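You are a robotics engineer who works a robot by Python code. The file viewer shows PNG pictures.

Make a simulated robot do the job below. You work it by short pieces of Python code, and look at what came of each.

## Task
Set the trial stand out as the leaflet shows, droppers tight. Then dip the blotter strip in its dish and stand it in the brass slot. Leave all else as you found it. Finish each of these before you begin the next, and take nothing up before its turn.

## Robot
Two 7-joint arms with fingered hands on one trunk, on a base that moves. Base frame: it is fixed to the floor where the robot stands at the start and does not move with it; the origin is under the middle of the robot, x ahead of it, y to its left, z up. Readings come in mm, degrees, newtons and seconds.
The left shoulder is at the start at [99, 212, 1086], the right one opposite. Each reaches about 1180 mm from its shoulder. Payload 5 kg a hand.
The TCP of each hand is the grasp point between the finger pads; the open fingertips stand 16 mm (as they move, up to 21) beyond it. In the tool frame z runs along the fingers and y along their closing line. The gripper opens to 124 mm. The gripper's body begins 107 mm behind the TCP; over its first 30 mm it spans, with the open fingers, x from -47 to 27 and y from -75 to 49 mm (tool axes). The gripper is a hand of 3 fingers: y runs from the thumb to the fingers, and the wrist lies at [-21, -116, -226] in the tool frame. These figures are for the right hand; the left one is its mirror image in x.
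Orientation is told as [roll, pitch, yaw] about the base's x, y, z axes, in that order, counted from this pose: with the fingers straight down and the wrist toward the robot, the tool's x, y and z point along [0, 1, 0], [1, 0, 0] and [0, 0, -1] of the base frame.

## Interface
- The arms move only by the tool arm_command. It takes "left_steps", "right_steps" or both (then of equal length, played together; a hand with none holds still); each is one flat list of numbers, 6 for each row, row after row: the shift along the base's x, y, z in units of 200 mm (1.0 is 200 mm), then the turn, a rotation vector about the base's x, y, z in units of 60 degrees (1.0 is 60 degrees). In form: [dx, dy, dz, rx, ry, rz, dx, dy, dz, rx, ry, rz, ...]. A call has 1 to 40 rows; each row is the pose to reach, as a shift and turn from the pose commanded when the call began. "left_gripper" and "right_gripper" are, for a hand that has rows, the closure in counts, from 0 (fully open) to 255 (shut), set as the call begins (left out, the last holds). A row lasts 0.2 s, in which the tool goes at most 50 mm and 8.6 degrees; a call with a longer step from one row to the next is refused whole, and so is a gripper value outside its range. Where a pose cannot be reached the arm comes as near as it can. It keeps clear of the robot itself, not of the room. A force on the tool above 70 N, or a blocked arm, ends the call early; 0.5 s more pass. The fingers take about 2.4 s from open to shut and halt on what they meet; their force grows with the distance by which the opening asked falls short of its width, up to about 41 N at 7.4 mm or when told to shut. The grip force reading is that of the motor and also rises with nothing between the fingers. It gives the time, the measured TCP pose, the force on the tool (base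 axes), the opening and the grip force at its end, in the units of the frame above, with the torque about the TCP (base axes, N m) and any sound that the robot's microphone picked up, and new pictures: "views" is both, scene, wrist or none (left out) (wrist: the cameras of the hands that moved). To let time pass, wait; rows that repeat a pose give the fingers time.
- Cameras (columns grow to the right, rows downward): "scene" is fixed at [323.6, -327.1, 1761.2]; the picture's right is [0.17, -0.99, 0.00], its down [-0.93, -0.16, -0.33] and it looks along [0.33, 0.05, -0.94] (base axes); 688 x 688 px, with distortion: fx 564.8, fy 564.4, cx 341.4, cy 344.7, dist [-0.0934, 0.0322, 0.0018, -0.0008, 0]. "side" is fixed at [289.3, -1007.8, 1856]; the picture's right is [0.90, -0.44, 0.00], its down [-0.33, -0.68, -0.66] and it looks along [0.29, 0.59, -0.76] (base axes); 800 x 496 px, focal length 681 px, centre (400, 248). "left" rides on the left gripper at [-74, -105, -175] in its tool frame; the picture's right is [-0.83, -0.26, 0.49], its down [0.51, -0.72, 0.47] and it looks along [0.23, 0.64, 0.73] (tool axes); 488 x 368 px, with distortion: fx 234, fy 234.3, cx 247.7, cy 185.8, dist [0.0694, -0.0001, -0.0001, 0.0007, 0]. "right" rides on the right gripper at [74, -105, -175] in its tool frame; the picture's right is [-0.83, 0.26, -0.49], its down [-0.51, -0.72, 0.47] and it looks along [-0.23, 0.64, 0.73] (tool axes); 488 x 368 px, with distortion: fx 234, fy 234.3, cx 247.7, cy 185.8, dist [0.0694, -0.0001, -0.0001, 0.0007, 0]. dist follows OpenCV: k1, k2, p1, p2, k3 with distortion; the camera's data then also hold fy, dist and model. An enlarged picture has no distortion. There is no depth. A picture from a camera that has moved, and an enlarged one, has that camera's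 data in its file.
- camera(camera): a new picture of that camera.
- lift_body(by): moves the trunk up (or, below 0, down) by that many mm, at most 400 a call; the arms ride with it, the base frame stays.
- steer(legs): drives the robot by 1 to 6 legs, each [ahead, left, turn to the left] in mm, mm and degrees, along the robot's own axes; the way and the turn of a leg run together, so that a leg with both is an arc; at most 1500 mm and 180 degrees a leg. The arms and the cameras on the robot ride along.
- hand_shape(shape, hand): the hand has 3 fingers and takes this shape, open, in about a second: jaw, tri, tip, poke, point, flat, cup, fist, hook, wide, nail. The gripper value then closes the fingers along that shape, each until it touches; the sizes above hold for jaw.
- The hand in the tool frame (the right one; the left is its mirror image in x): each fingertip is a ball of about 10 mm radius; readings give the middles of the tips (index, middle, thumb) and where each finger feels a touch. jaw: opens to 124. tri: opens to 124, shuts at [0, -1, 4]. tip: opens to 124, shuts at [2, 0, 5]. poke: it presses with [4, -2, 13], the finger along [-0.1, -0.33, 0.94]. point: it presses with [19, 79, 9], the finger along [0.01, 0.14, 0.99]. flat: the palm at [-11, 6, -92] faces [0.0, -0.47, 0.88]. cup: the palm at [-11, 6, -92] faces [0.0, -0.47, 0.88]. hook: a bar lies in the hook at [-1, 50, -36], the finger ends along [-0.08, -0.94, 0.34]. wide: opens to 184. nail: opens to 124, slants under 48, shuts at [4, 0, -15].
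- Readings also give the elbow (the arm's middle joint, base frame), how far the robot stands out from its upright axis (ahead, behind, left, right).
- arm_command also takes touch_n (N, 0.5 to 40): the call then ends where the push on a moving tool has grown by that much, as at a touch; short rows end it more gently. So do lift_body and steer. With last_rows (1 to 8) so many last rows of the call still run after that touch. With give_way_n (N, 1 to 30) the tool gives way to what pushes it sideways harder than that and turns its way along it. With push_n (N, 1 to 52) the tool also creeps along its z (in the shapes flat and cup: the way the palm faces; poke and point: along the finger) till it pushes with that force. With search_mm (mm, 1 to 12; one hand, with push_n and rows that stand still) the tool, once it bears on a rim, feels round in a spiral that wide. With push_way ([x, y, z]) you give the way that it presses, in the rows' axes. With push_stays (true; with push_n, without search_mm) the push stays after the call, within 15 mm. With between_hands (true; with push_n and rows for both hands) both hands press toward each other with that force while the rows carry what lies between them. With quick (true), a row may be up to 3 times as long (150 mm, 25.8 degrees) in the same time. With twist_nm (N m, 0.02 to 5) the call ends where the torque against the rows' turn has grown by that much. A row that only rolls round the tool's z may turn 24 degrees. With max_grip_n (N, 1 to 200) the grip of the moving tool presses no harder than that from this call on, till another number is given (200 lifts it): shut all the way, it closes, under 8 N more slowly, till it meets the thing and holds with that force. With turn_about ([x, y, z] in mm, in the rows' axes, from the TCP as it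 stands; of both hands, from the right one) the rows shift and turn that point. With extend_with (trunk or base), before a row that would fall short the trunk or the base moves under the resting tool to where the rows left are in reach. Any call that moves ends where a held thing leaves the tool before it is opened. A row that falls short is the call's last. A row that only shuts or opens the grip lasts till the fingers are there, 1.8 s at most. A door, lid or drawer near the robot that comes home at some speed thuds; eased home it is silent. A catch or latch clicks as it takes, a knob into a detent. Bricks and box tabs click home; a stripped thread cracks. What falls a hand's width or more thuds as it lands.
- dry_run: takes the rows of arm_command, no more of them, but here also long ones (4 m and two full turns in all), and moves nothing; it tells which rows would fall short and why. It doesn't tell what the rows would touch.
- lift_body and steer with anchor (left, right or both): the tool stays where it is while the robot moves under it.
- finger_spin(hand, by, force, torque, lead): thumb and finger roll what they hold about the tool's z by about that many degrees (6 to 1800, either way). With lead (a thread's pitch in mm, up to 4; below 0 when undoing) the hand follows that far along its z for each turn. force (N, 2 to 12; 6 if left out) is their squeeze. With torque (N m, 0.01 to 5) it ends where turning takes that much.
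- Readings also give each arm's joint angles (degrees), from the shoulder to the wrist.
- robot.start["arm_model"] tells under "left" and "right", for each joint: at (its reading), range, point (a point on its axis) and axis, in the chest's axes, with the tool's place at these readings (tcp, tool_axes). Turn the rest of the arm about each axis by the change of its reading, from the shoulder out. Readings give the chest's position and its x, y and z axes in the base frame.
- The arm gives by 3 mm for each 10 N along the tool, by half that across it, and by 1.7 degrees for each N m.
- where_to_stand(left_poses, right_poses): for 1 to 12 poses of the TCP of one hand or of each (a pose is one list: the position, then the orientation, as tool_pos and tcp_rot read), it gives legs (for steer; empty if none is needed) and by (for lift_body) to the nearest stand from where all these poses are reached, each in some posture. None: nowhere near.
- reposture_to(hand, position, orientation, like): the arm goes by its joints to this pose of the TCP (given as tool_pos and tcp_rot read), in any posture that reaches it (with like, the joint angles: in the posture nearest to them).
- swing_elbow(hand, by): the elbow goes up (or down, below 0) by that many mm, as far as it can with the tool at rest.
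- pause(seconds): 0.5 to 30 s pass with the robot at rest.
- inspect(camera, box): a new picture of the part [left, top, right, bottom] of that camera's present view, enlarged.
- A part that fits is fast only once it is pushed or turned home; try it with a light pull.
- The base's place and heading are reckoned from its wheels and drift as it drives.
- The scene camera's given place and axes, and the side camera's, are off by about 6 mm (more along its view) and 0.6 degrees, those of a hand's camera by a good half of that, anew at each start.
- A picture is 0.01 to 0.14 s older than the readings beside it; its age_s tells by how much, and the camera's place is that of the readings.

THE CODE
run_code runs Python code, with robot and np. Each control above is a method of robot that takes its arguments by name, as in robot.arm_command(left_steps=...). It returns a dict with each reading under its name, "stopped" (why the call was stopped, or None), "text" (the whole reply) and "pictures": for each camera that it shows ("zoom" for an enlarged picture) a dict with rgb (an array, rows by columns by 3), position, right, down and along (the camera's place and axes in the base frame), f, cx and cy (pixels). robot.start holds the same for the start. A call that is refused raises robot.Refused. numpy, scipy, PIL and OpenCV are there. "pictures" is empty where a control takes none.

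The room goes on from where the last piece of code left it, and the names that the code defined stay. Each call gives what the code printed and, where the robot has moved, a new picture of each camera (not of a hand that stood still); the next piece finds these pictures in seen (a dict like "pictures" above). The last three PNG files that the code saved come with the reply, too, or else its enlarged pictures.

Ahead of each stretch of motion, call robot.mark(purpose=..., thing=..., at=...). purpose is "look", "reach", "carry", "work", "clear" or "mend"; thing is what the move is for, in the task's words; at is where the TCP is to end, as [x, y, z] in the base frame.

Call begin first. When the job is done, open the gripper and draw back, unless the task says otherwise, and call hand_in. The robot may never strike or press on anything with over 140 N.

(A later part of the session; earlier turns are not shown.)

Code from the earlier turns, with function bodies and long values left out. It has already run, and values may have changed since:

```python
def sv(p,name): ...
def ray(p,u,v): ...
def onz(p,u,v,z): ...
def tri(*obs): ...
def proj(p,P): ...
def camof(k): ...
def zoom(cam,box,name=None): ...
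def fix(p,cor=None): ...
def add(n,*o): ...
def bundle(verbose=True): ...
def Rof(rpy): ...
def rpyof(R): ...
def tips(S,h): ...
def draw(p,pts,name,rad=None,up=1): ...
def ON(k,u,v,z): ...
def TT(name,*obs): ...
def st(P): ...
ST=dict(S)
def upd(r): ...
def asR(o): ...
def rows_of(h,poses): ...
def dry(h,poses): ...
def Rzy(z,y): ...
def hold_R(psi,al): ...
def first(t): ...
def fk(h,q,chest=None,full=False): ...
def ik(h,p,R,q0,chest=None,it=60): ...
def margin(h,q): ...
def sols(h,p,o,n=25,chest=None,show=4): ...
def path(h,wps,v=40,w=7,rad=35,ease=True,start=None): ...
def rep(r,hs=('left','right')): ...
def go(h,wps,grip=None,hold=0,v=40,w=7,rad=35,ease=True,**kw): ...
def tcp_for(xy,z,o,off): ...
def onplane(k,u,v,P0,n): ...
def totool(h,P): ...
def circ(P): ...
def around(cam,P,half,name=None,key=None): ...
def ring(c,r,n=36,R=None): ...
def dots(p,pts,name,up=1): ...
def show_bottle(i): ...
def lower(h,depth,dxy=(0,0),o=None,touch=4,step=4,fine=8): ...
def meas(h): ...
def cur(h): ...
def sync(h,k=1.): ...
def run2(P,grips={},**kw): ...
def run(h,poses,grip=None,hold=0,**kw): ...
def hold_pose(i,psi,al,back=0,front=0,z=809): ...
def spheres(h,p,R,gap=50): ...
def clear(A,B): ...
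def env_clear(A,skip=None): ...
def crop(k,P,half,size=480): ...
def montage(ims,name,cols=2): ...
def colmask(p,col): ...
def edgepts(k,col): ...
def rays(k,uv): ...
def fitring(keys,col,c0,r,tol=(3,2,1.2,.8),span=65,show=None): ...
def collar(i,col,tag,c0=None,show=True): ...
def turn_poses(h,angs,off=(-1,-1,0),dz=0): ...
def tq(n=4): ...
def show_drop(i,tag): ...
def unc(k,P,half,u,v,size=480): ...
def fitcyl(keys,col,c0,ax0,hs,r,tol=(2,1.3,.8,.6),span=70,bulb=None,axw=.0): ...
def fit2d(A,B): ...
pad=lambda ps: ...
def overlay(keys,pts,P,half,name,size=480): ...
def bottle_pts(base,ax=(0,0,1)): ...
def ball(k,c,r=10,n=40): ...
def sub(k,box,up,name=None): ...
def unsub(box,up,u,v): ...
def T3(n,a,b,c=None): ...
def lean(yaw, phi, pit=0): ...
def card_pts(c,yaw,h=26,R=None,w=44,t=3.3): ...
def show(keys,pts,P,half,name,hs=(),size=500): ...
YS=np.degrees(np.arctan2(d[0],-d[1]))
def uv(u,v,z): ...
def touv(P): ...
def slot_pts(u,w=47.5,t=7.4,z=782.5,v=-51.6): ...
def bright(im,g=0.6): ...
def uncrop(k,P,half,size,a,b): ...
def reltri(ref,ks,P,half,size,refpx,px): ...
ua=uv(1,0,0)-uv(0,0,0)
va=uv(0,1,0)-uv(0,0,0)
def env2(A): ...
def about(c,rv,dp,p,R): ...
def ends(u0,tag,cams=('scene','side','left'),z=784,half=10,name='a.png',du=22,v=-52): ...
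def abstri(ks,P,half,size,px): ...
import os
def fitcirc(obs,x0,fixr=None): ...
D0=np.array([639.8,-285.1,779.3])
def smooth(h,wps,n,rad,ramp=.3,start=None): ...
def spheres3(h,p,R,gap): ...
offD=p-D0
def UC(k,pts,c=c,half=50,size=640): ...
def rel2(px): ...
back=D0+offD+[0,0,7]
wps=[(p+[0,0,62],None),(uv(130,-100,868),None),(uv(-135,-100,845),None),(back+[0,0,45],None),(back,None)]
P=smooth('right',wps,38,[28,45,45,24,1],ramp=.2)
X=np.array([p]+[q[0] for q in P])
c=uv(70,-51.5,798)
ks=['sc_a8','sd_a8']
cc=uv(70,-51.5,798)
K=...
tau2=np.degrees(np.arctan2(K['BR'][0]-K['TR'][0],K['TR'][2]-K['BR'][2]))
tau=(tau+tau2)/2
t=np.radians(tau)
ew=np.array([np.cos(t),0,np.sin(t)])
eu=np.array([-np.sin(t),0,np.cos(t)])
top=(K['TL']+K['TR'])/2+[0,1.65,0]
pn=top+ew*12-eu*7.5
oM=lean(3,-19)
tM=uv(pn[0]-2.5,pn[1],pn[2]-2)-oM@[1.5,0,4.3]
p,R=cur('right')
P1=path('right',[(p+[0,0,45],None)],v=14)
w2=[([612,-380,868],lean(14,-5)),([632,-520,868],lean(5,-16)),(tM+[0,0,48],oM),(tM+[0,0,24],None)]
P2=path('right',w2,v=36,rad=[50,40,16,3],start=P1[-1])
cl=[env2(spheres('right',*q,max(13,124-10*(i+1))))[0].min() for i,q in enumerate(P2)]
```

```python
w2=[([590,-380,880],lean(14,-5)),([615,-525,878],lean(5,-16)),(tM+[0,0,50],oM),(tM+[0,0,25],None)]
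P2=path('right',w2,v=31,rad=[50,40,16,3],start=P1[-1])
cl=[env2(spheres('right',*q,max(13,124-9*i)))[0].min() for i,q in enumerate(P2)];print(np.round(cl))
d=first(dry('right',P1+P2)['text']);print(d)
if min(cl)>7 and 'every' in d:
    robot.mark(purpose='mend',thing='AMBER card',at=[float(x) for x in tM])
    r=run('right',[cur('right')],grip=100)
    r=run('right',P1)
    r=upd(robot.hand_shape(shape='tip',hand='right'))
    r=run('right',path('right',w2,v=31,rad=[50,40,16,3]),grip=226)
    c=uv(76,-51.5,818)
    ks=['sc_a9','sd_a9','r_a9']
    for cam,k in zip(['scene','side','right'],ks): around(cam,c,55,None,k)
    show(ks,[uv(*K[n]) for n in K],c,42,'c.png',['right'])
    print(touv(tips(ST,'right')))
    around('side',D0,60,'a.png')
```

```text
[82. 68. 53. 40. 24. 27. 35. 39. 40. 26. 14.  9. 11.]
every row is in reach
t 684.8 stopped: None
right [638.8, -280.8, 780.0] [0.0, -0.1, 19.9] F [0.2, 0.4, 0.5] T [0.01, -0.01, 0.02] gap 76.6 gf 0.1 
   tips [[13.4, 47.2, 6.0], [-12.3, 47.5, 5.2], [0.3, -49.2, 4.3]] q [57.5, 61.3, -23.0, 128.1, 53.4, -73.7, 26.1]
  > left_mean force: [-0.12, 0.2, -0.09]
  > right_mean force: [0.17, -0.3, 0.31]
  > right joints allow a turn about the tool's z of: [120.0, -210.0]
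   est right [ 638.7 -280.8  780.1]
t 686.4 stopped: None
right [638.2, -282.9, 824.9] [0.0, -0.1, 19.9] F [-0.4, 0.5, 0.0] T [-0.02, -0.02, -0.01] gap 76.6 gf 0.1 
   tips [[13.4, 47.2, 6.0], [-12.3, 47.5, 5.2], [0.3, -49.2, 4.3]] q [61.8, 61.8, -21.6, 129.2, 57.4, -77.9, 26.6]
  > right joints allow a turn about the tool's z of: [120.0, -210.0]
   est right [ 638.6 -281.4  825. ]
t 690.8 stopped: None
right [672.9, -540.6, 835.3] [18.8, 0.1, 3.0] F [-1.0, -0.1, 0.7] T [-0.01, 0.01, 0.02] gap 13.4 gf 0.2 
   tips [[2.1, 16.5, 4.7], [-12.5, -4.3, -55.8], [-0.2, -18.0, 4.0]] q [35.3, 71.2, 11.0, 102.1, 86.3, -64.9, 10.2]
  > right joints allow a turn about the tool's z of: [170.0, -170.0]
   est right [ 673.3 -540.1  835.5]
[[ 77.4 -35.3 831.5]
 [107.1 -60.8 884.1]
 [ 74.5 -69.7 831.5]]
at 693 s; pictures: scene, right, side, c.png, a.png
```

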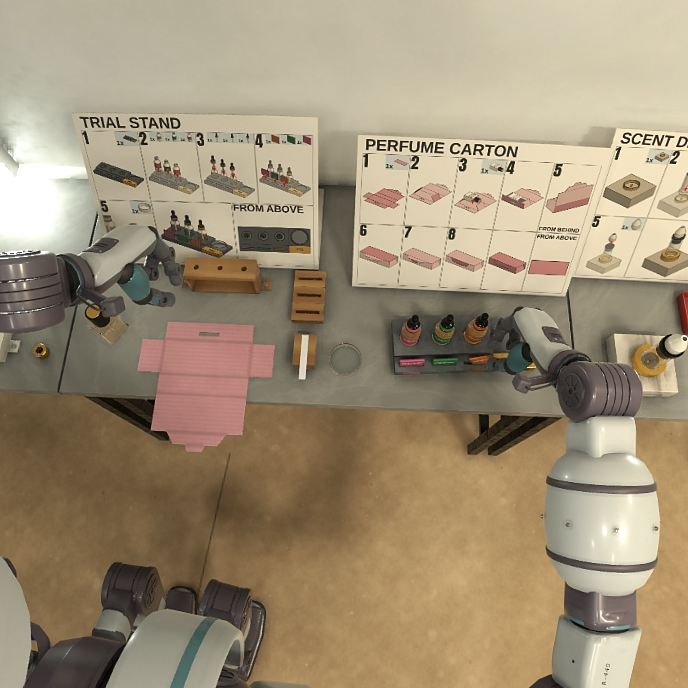

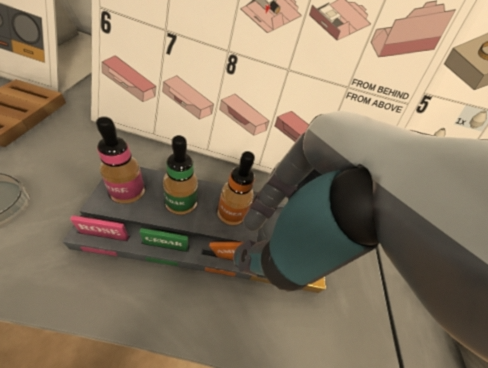

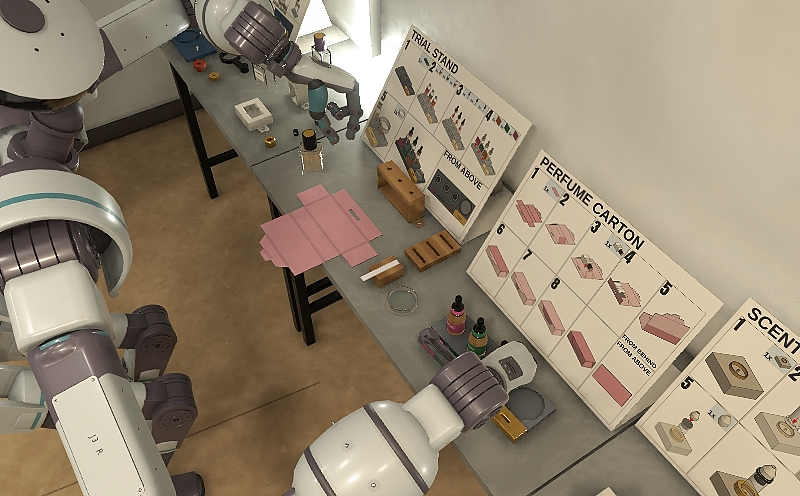

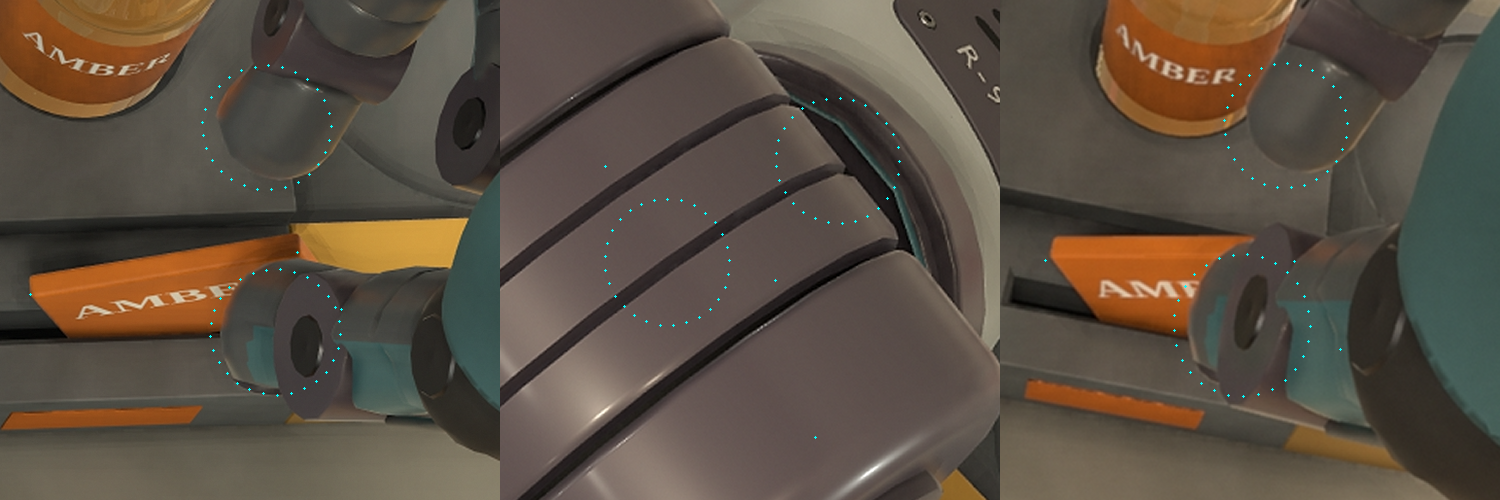

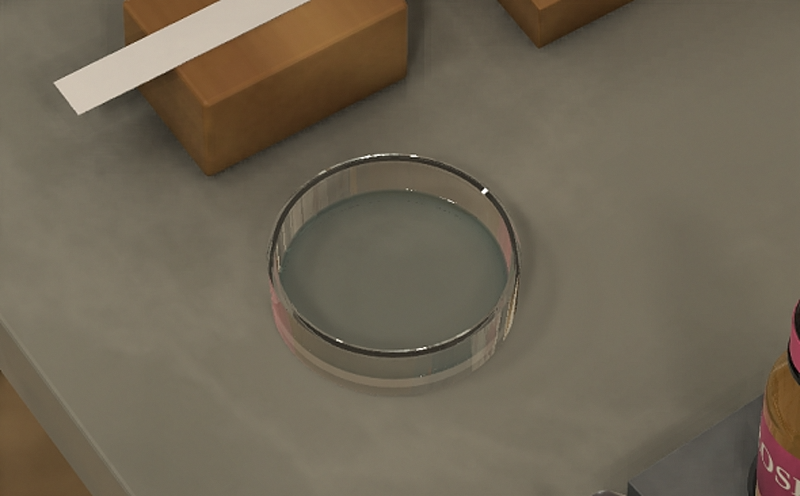

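```python
p,R=cur('right');tg=p+va*0.5+[0,0,-24.5]
r=go('right',[(tg,None)],v=8)
r=run('right',[cur('right')],grip=255,hold=1,max_grip_n=8)
c=uv(72,-51.5,805)
ks=['sc_b1','sd_b1','r_b1']
for cam,k in zip(['scene','side','right'],ks): around(cam,c,55,None,k)
show(ks,[uv(*K[n]) for n in K],c,42,'c.png')
print(touv(tips(ST,'right')))
```

```text
t 698.8 stopped: None
right [674.0, -540.0, 809.7] [18.8, 0.0, 3.0] F [0.0, -0.8, -0.4] T [0.0, 0.02, 0.0] gap 13.3 gf 0.1 
   tips [[2.1, 16.5, 4.7], [-12.5, -4.3, -55.8], [-0.2, -18.0, 4.0]] q [34.3, 69.7, 10.3, 101.7, 85.0, -63.5, 9.2]
  > right joints allow a turn about the tool's z of: [170.0, -170.0]
   est right [ 673.9 -540.   810.6]
t 700.3 stopped: None
right [673.9, -539.9, 809.8] [18.7, 0.0, 3.0] F [0.7, -0.3, -1.1] T [-0.01, -0.01, -0.03] gap 1.1 gf 7.9 
   tips [[2.4, 9.8, 4.9], [-13.7, -4.4, -62.6], [-0.4, -8.7, 3.1]] q [34.2, 69.8, 10.3, 101.7, 85.0, -63.5, 9.2]
  > left_mean force: [-0.06, 0.05, -0.12]
  > right_mean force: [0.1, -0.06, 0.22]
  > right_touch: [[2.0, 3.4, 3.5], -, [1.0, -1.2, 4.2]]
  > right joints allow a turn about the tool's z of: [170.0, -170.0]
   est right [ 673.9 -540.   810.3]
[[ 75.5 -40.7 805.9]
 [109.8 -60.4 864.7]
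 [ 75.9 -59.5 806.7]]
at 701 s; pictures: scene, right, side, c.png
```

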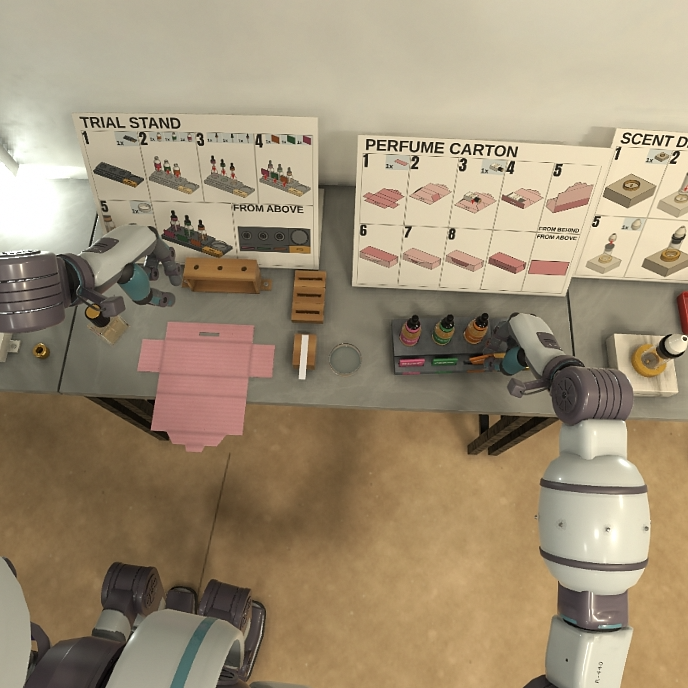

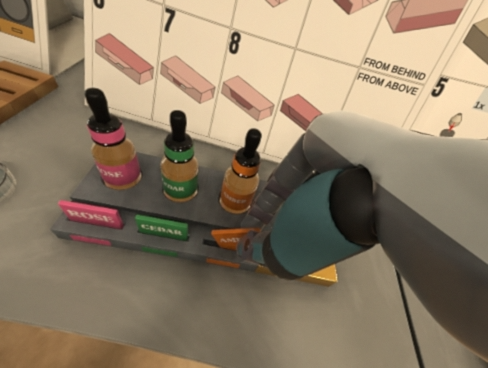

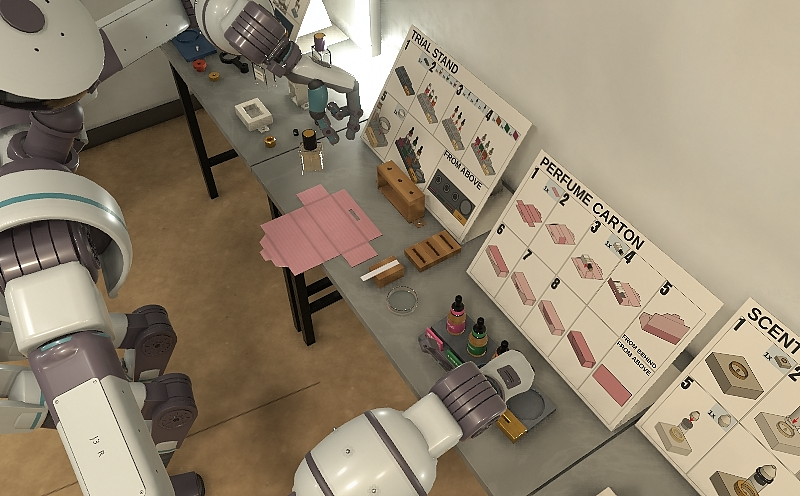

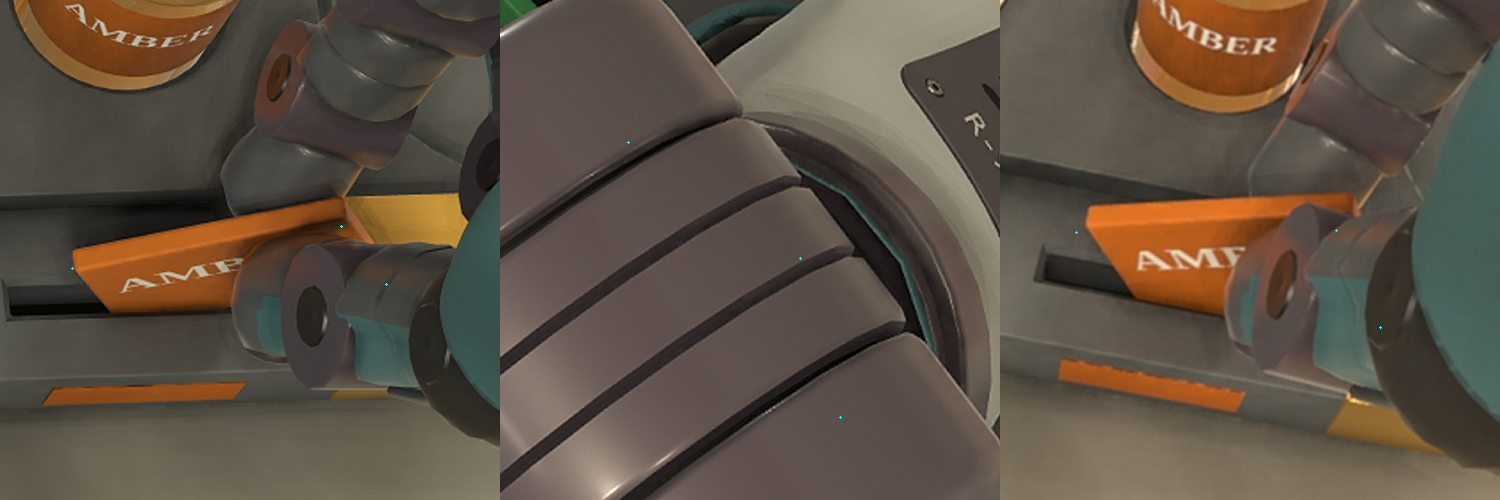

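```python
p,R=cur('right');B0=uv(59.5,-51.3,770.3)
P=[about(B0,va*(25.8-t_),uv(u_,-51.6,z_)-B0,p,R) for u_,z_,t_ in [(59,772.5,25.8),(56.5,776,22.5),(52,779.5,17.5),(46.5,783,11.5),(41.5,785.8,5.5),(38.8,787,1.5),(38.2,786.5,0)]]
print([env2(spheres('right',*q,3))[0].min() for q in P],first(dry('right',P)['text']))
r=run('right',P)
ks=ends(60,'b2',cams=('scene','side','right'),name='tmp.png');os.remove('tmp.png')
montage([bright(crop(k,uv(38,-52,784),10,480)) for k in ks],'a.png',3)
show(ks,card_pts(uv(60,-51.7,822.5),YS,36)+slot_pts(60),uv(60,-52,800),40,'c.png')
```

```text
[np.float64(10.2), np.float64(11.5), np.float64(11.4), np.float64(10.8), np.float64(10.4), np.float64(10.3), np.float64(10.5)] every row is in reach
t 707.2 stopped: None
right [673.8, -536.0, 813.5] [44.3, 3.7, 3.8] F [0.2, -0.4, -0.5] T [-0.03, -0.01, 0.01] gap 1.7 gf 8.2 
   tips [[2.4, 9.8, 4.9], [-11.6, -2.9, -71.1], [-0.4, -8.7, 3.1]] q [40.5, 62.6, 9.8, 88.8, 104.4, -71.6, 5.1]
  > right_touch: [[2.2, 2.8, 4.5], -, [1.6, -1.1, 4.1]]
  > right joints allow a turn about the tool's z of: [170.0, -90.0]
   est right [ 672.8 -534.9  814.2]
at 708 s; pictures: scene, right, side, a.png, c.png
```

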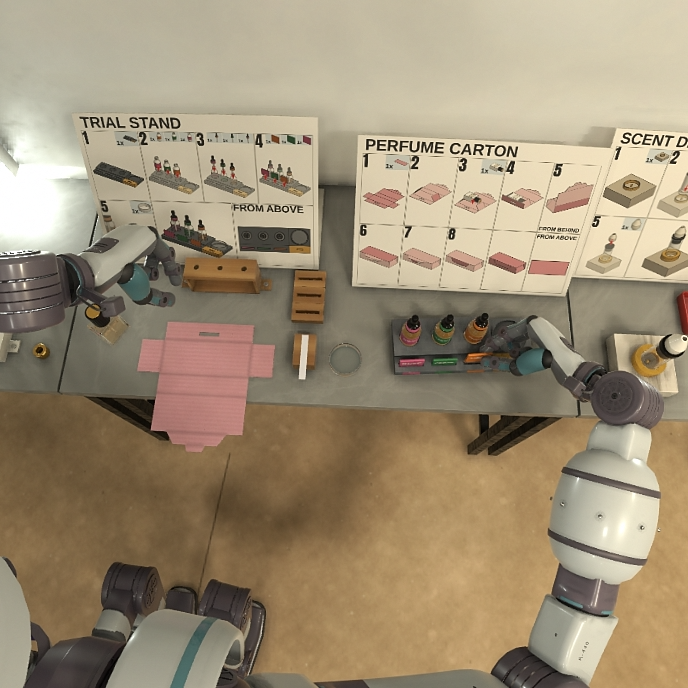

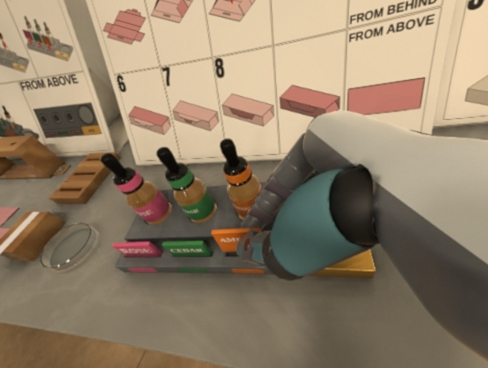

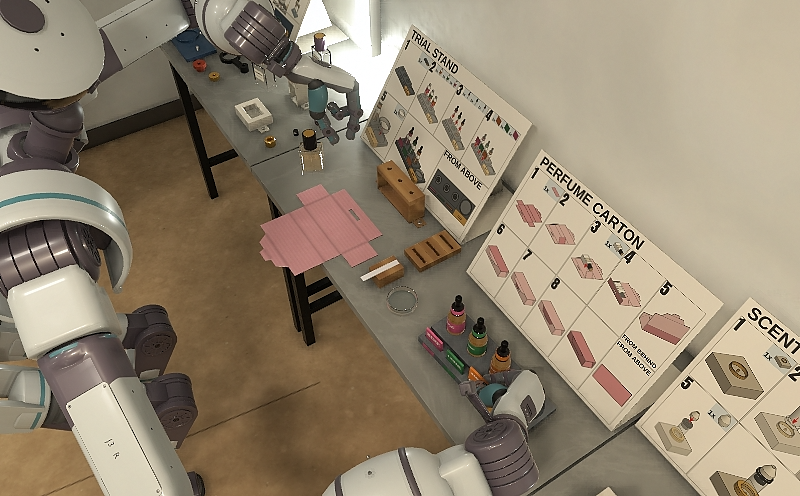

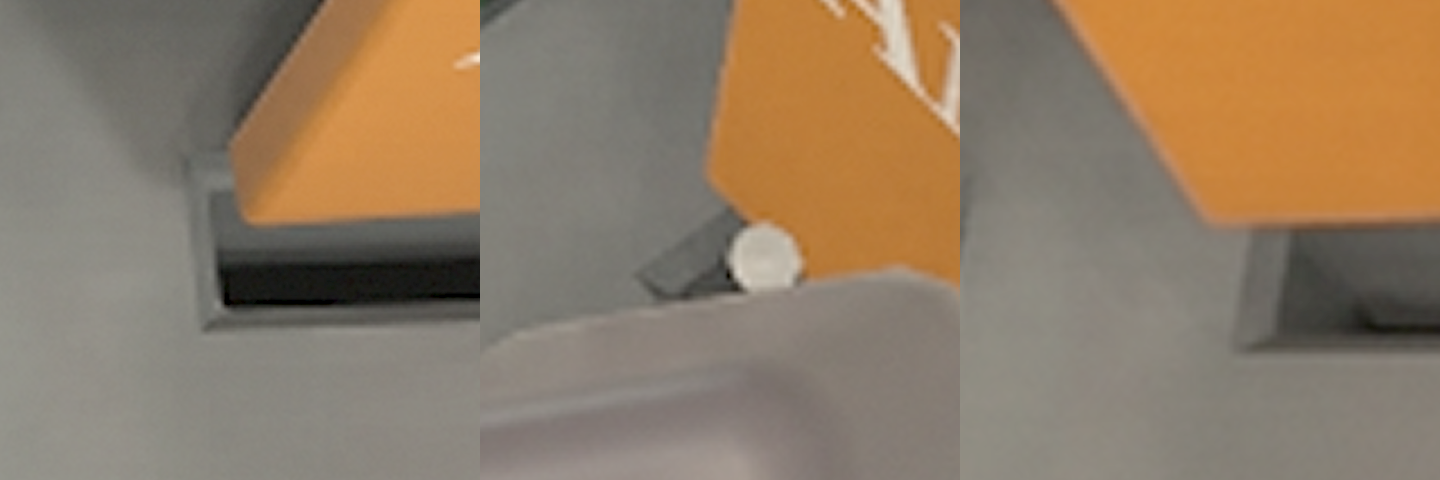

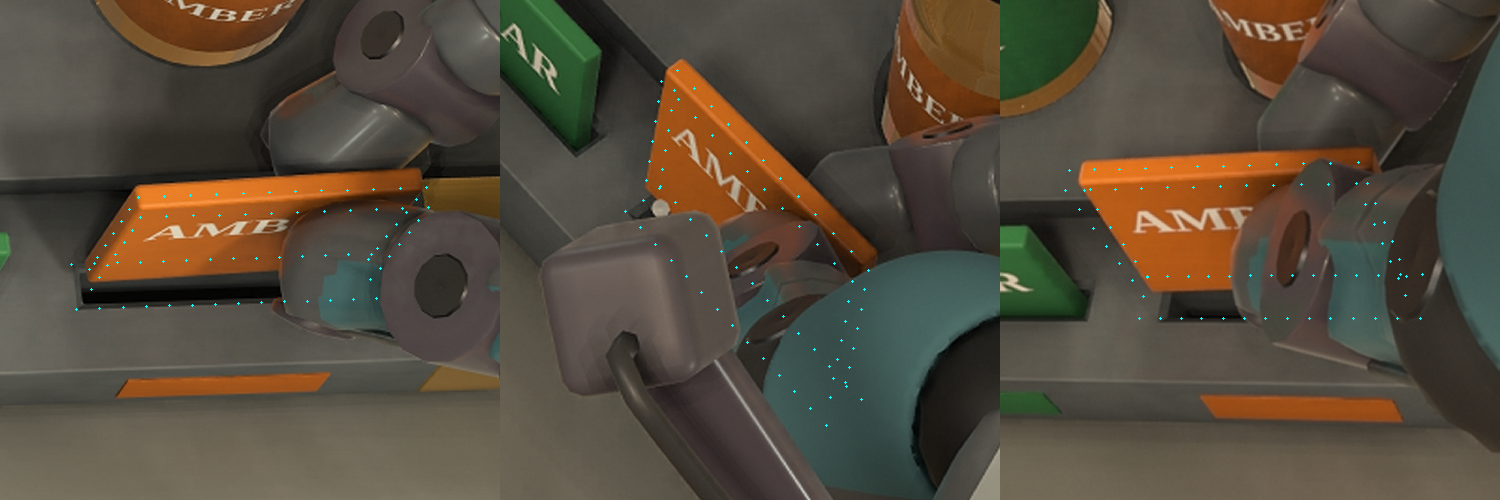

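```python
X,e=reltri(uv(60-23.75,-55.3,782.5),ks,uv(38,-52,784),10,480,[(203,333),(156,274),(272,353)],[(243,227),(225,176),(246,229)]);print(X,e)
def rel3(px,kk=ks,ref=[(78,310),(126,212),(158,322)]): 
    idx=[i for i,a in enumerate(px) if a is not None]
    return reltri(uv(60-23.75,-55.3,782.5),[kk[i] for i in idx],uv(60,-52,800),40,500,[ref[i] for i in idx],[px[i] for i in idx])
print('BLtop',rel3([(137,185),(183,59),(82,162)]));print('FLtop',rel3([(138,205),(167,70),(78,184)]));print('BRtop',rel3([(420,169),(378,254),(373,148)]))
```

```text
[ 36.9 -52.8 788.6] [0.1 0.1 0.1]
BLtop (array([ 37.4, -48.7, 824. ]), array([0.2, 0.1, 0.2]))
FLtop (array([ 37.3, -51.8, 823.5]), array([0.3, 0. , 0.4]))
BRtop (array([ 81.1, -47.2, 823. ]), array([0.1, 0.2, 0.2]))
at 708 s; pictures: none, as the robot has not moved
```

```python
p,R=cur('right');Bc=uv(*X)
rv=np.array([0,0,-1.9])+va*(-0.9)+ua*1.2;s=ua*1.2-va*0.6
r=run('right',[about(Bc,rv*f,s*f+[0,0,-z],p,R) for f,z in [(.6,1.3),(1,3),(1,4.5)]])
ks=ends(60,'b3',cams=('scene','side','right'),name='tmp.png');os.remove('tmp.png')
montage([bright(crop(k,uv(38,-52,784),10,480)) for k in ks],'a.png',3)
show(ks,card_pts(uv(60,-51.7,819.5),YS,36)+slot_pts(60),uv(60,-52,800),40,'c.png')
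```

```text
t 713.3 stopped: None
right [673.4, -536.7, 811.7] [44.0, 2.6, 2.0] F [0.4, 0.0, 0.5] T [-0.01, 0.02, 0.01] gap 1.7 gf 8.2 
   tips [[2.4, 9.8, 4.9], [-11.6, -2.9, -71.1], [-0.4, -8.7, 3.1]] q [37.7, 62.3, 12.2, 90.3, 103.4, -69.6, 5.7]
  > right_touch: [[1.9, 2.9, 3.8], -, [1.4, -1.9, 3.6]]
  > right joints allow a turn about the tool's z of: [180.0, -90.0]
   est right [ 671.5 -536.3  810.7]
at 714 s; pictures: scene, right, side, a.png, c.png
```

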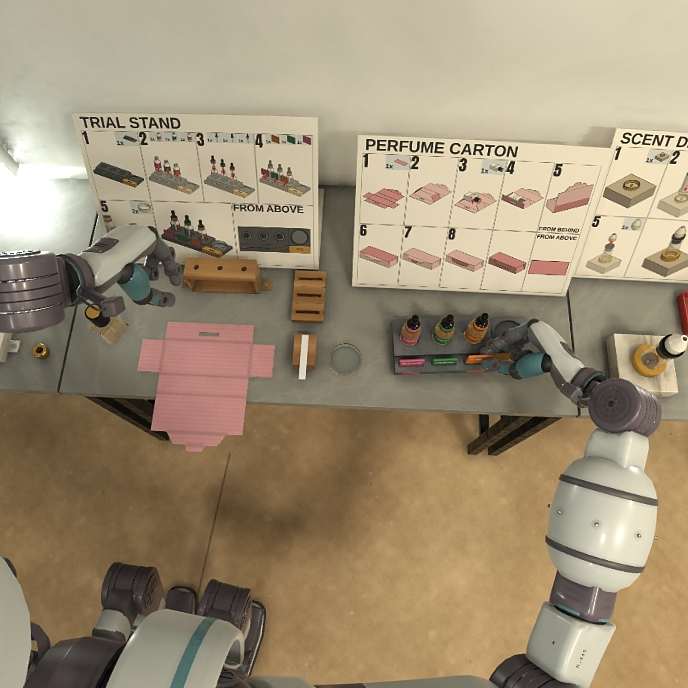

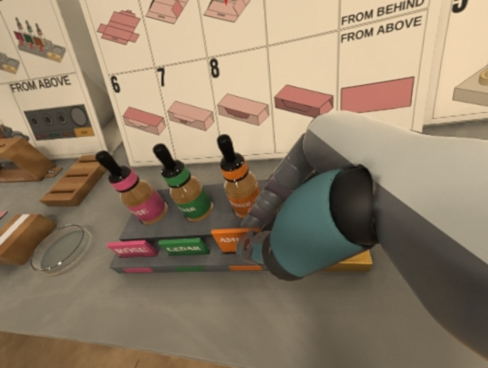

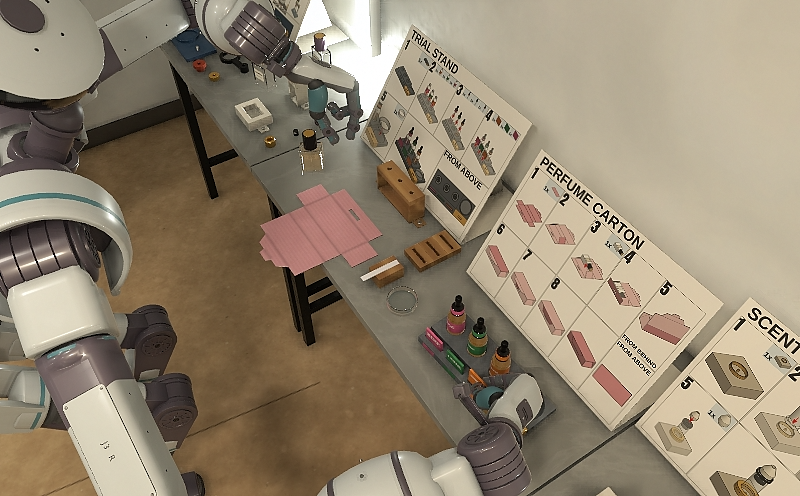

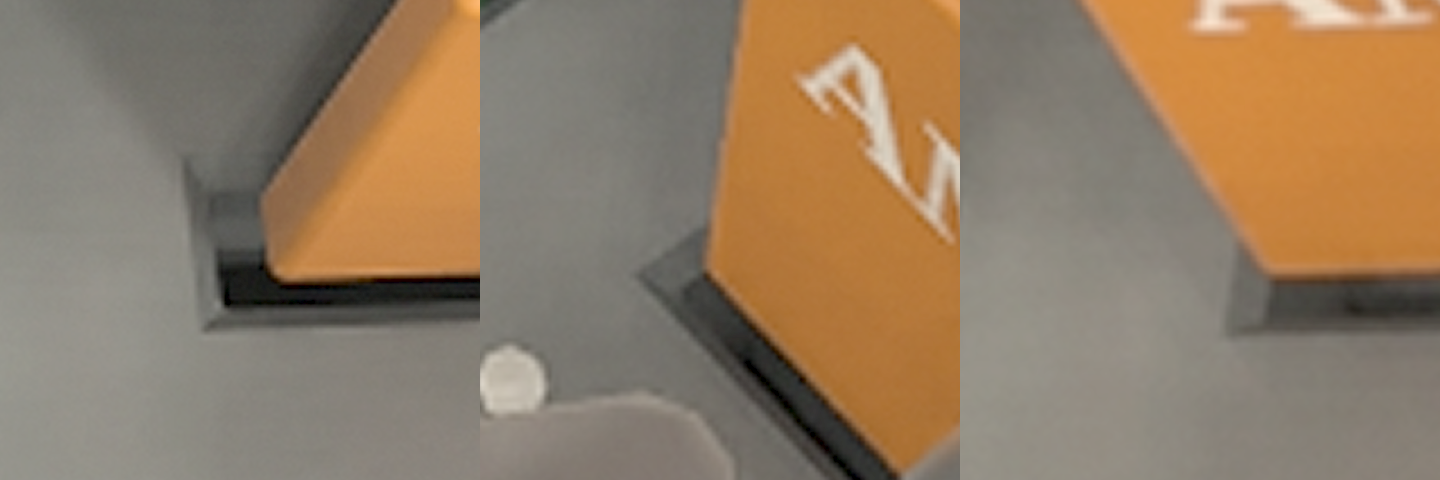

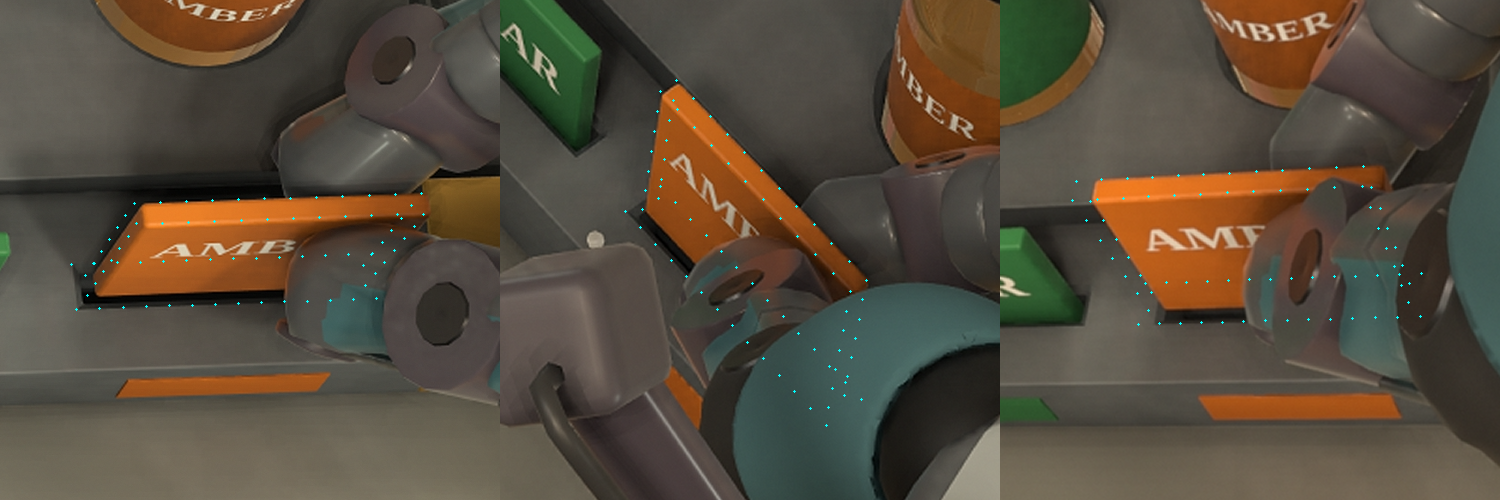

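```python
X,e=reltri(uv(60-23.75,-55.3,782.5),ks,uv(38,-52,784),10,480,[(203,333),(156,274),(263,338)],[(271,284),(224,274),(306,277)]);print(X,e)
du,dv=38.15-X[0],-53.4-X[1];print(du,dv)
if abs(du)<1.6 and abs(dv)<1.2:
    p,R=cur('right')
    P=[(p+ua*du*.8+va*dv*.7+[0,0,-d],R) for d in [0.4]+list(np.arange(1.5,X[2]-767.4,1.5))]
    r=run('right',P,touch_n=2.5)
    c=uv(60,-51.5,795)
    for cam,k in [('side','sd_a6'),('scene','sc_a6'),('right','r_a6')]: around(cam,c,55,None,k)
    show(['sc_a6','sd_a6','r_a6'],card_pts(uv(60,-51.7,805),YS,22)+slot_pts(60),c,40,'c.png')
```

```text
[ 38.7 -54.  784.8] [0.  0.1 0.1]
-0.5500000000000043 0.6099999999999994
t 719.9 stopped: stopped in row 5 (right hand): the force on the tool changed by as much as was asked; the commanded pose now lies on the row's line, as far along as the tool got
right [672.2, -535.1, 808.7] [43.9, 2.6, 2.0] F [-0.8, 0.4, -0.6] T [0.01, 0.0, -0.02] gap 0.6 gf 8.2 
   tips [[2.4, 9.8, 4.9], [-11.6, -2.9, -71.1], [-0.3, -10.3, 3.7]] q [37.5, 62.1, 12.2, 90.4, 103.2, -69.5, 5.6]
  > right_touch: [[2.1, 3.0, 4.0], -, [1.7, -1.2, 4.2]]
  > right joints allow a turn about the tool's z of: [180.0, -90.0]
  > stopped in row 5 (right hand): the force on the tool changed by as much as was asked; the commanded pose now lies on the row's line, as far along as the tool got
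   est right [ 672.2 -535.1  808.7]
at 721 s; pictures: scene, side, c.png
```

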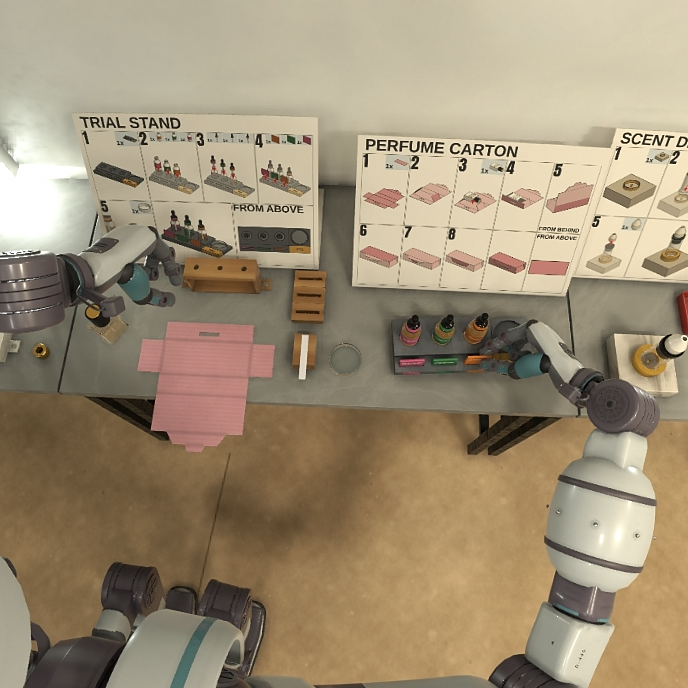

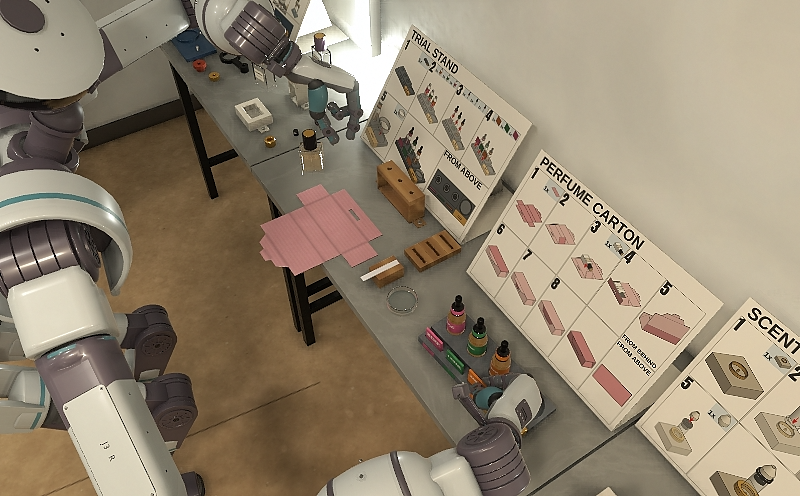

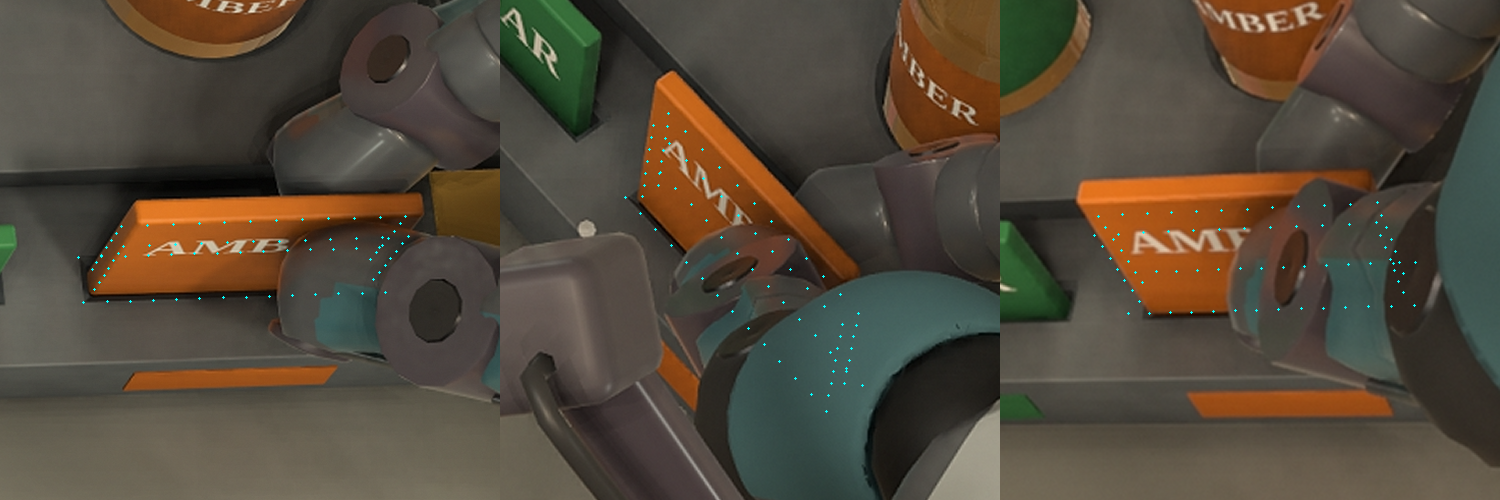

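```python
ks=ends(60,'b4',cams=('scene','side','right'),name='tmp.png');os.remove('tmp.png')
montage([bright(crop(k,uv(38,-52,784),10,480)) for k in ks],'a.png',3)
show(ks,card_pts(uv(60,-51.7,817.5),YS,36)+slot_pts(60),uv(60,-52,800),40,'c.png')
```

```text
at 726 s; pictures: a.png, c.png
```

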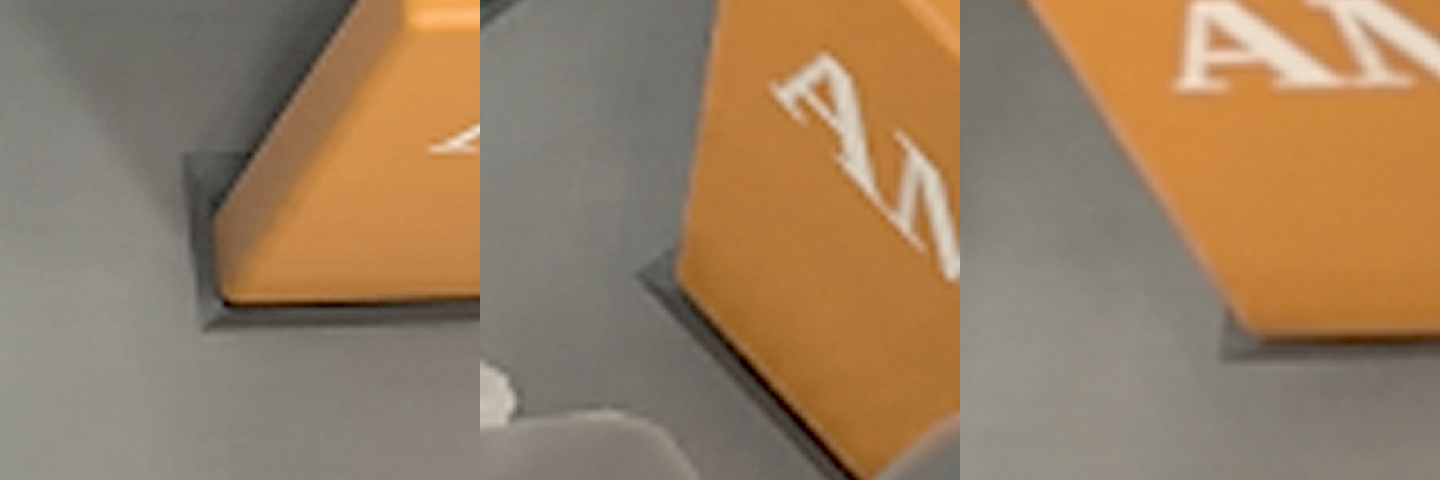

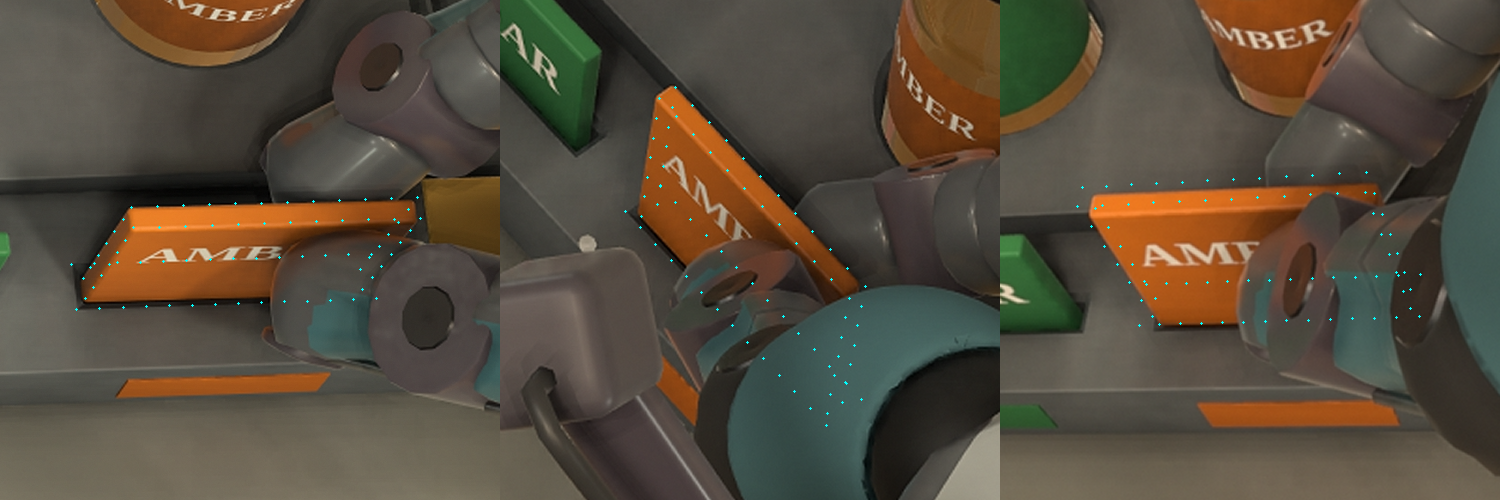

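```python
X,e=reltri(uv(60-23.75,-55.3,782.5),ks,uv(38,-52,784),10,480,[(203,333),(156,274),(257,361)],[(224,305),(197,283),(290,339)]);print(X,e)
p,R=cur('right');s=ua*0.35+va*0.4
P=[(p+s+[0,0,0.5],R)]+[(p+s+[0,0,-d],R) for d in np.arange(1,15.1,1.5)]
r=run('right',P,touch_n=4)
c=uv(60,-51.5,795)
for cam,k in [('side','sd_a6'),('scene','sc_a6'),('right','r_a6')]: around(cam,c,55,None,k)
show(['sc_a6','sd_a6','r_a6'],card_pts(uv(60,-51.7,805),YS,22)+slot_pts(60),c,40,'c.png')
```

```text
[ 37.3 -54.  782. ] [0.1 0.1 0.1]
t 731.4 stopped: stopped in row 6 (right hand): the force on the tool changed by as much as was asked; the commanded pose now lies on the row's line, as far along as the tool got
right [671.3, -536.2, 805.7] [43.9, 2.6, 2.1] F [0.2, -2.2, 1.7] T [-0.01, 0.0, 0.01] gap 0.6 gf 8.1 
   tips [[2.4, 9.8, 4.9], [-11.6, -2.9, -71.1], [-0.2, -8.2, 3.6]] q [37.5, 62.0, 12.2, 90.2, 103.2, -69.4, 5.5]
  > right_touch: [[1.7, 2.8, 4.1], -, [2.1, -0.8, 4.0]]
  > right joints allow a turn about the tool's z of: [180.0, -90.0]
  > stopped in row 6 (right hand): the force on the tool changed by as much as was asked; the commanded pose now lies on the row's line, as far along as the tool got
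   est right [ 671.3 -536.2  805.7]
at 732 s; pictures: scene, side, c.png
```

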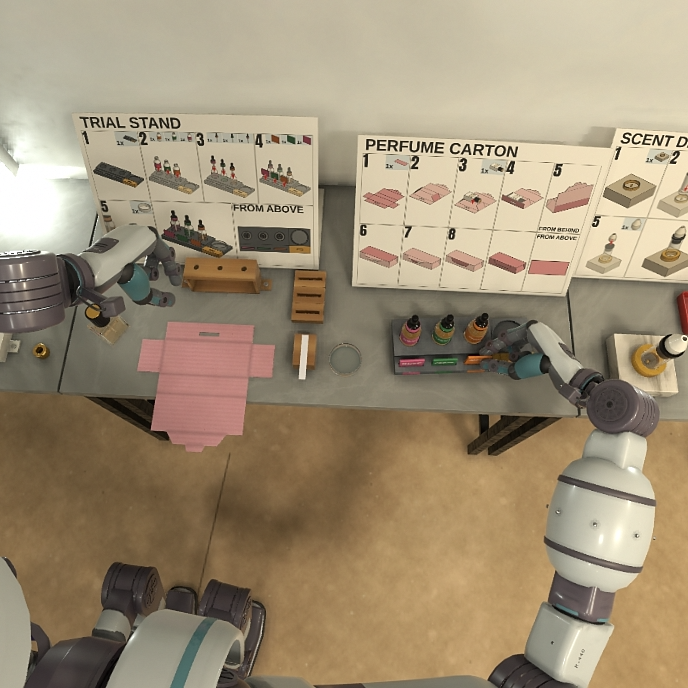

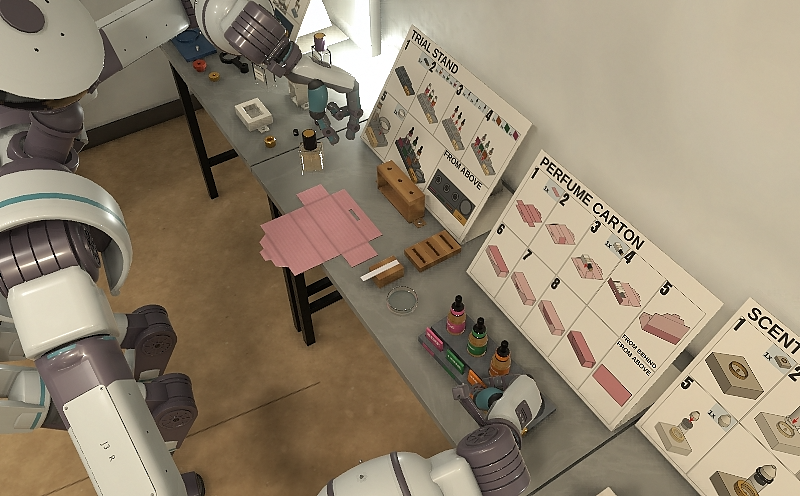

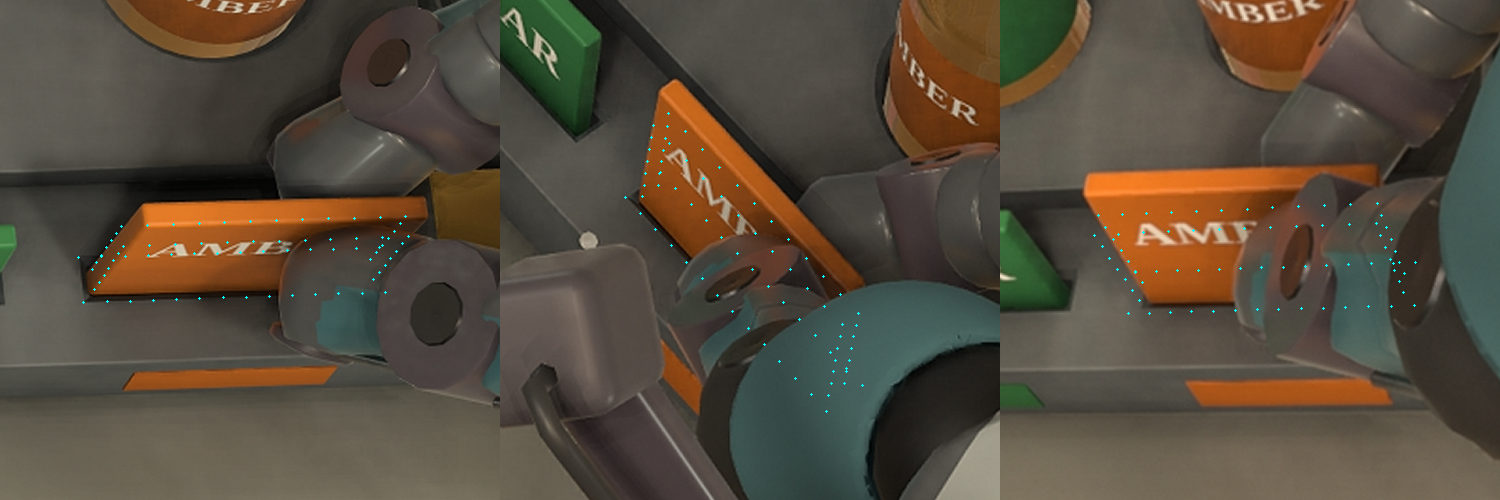

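```python
ks=ends(60,'b5',cams=('scene','side','right'),name='tmp.png');os.remove('tmp.png')
montage([bright(crop(k,uv(38,-52,784),10,480)) for k in ks],'a.png',3)
show(ks,card_pts(uv(60,-51.7,817.5),YS,36)+slot_pts(60),uv(60,-52,800),40,'c.png')
```

```text
at 737 s; pictures: a.png, c.png
```

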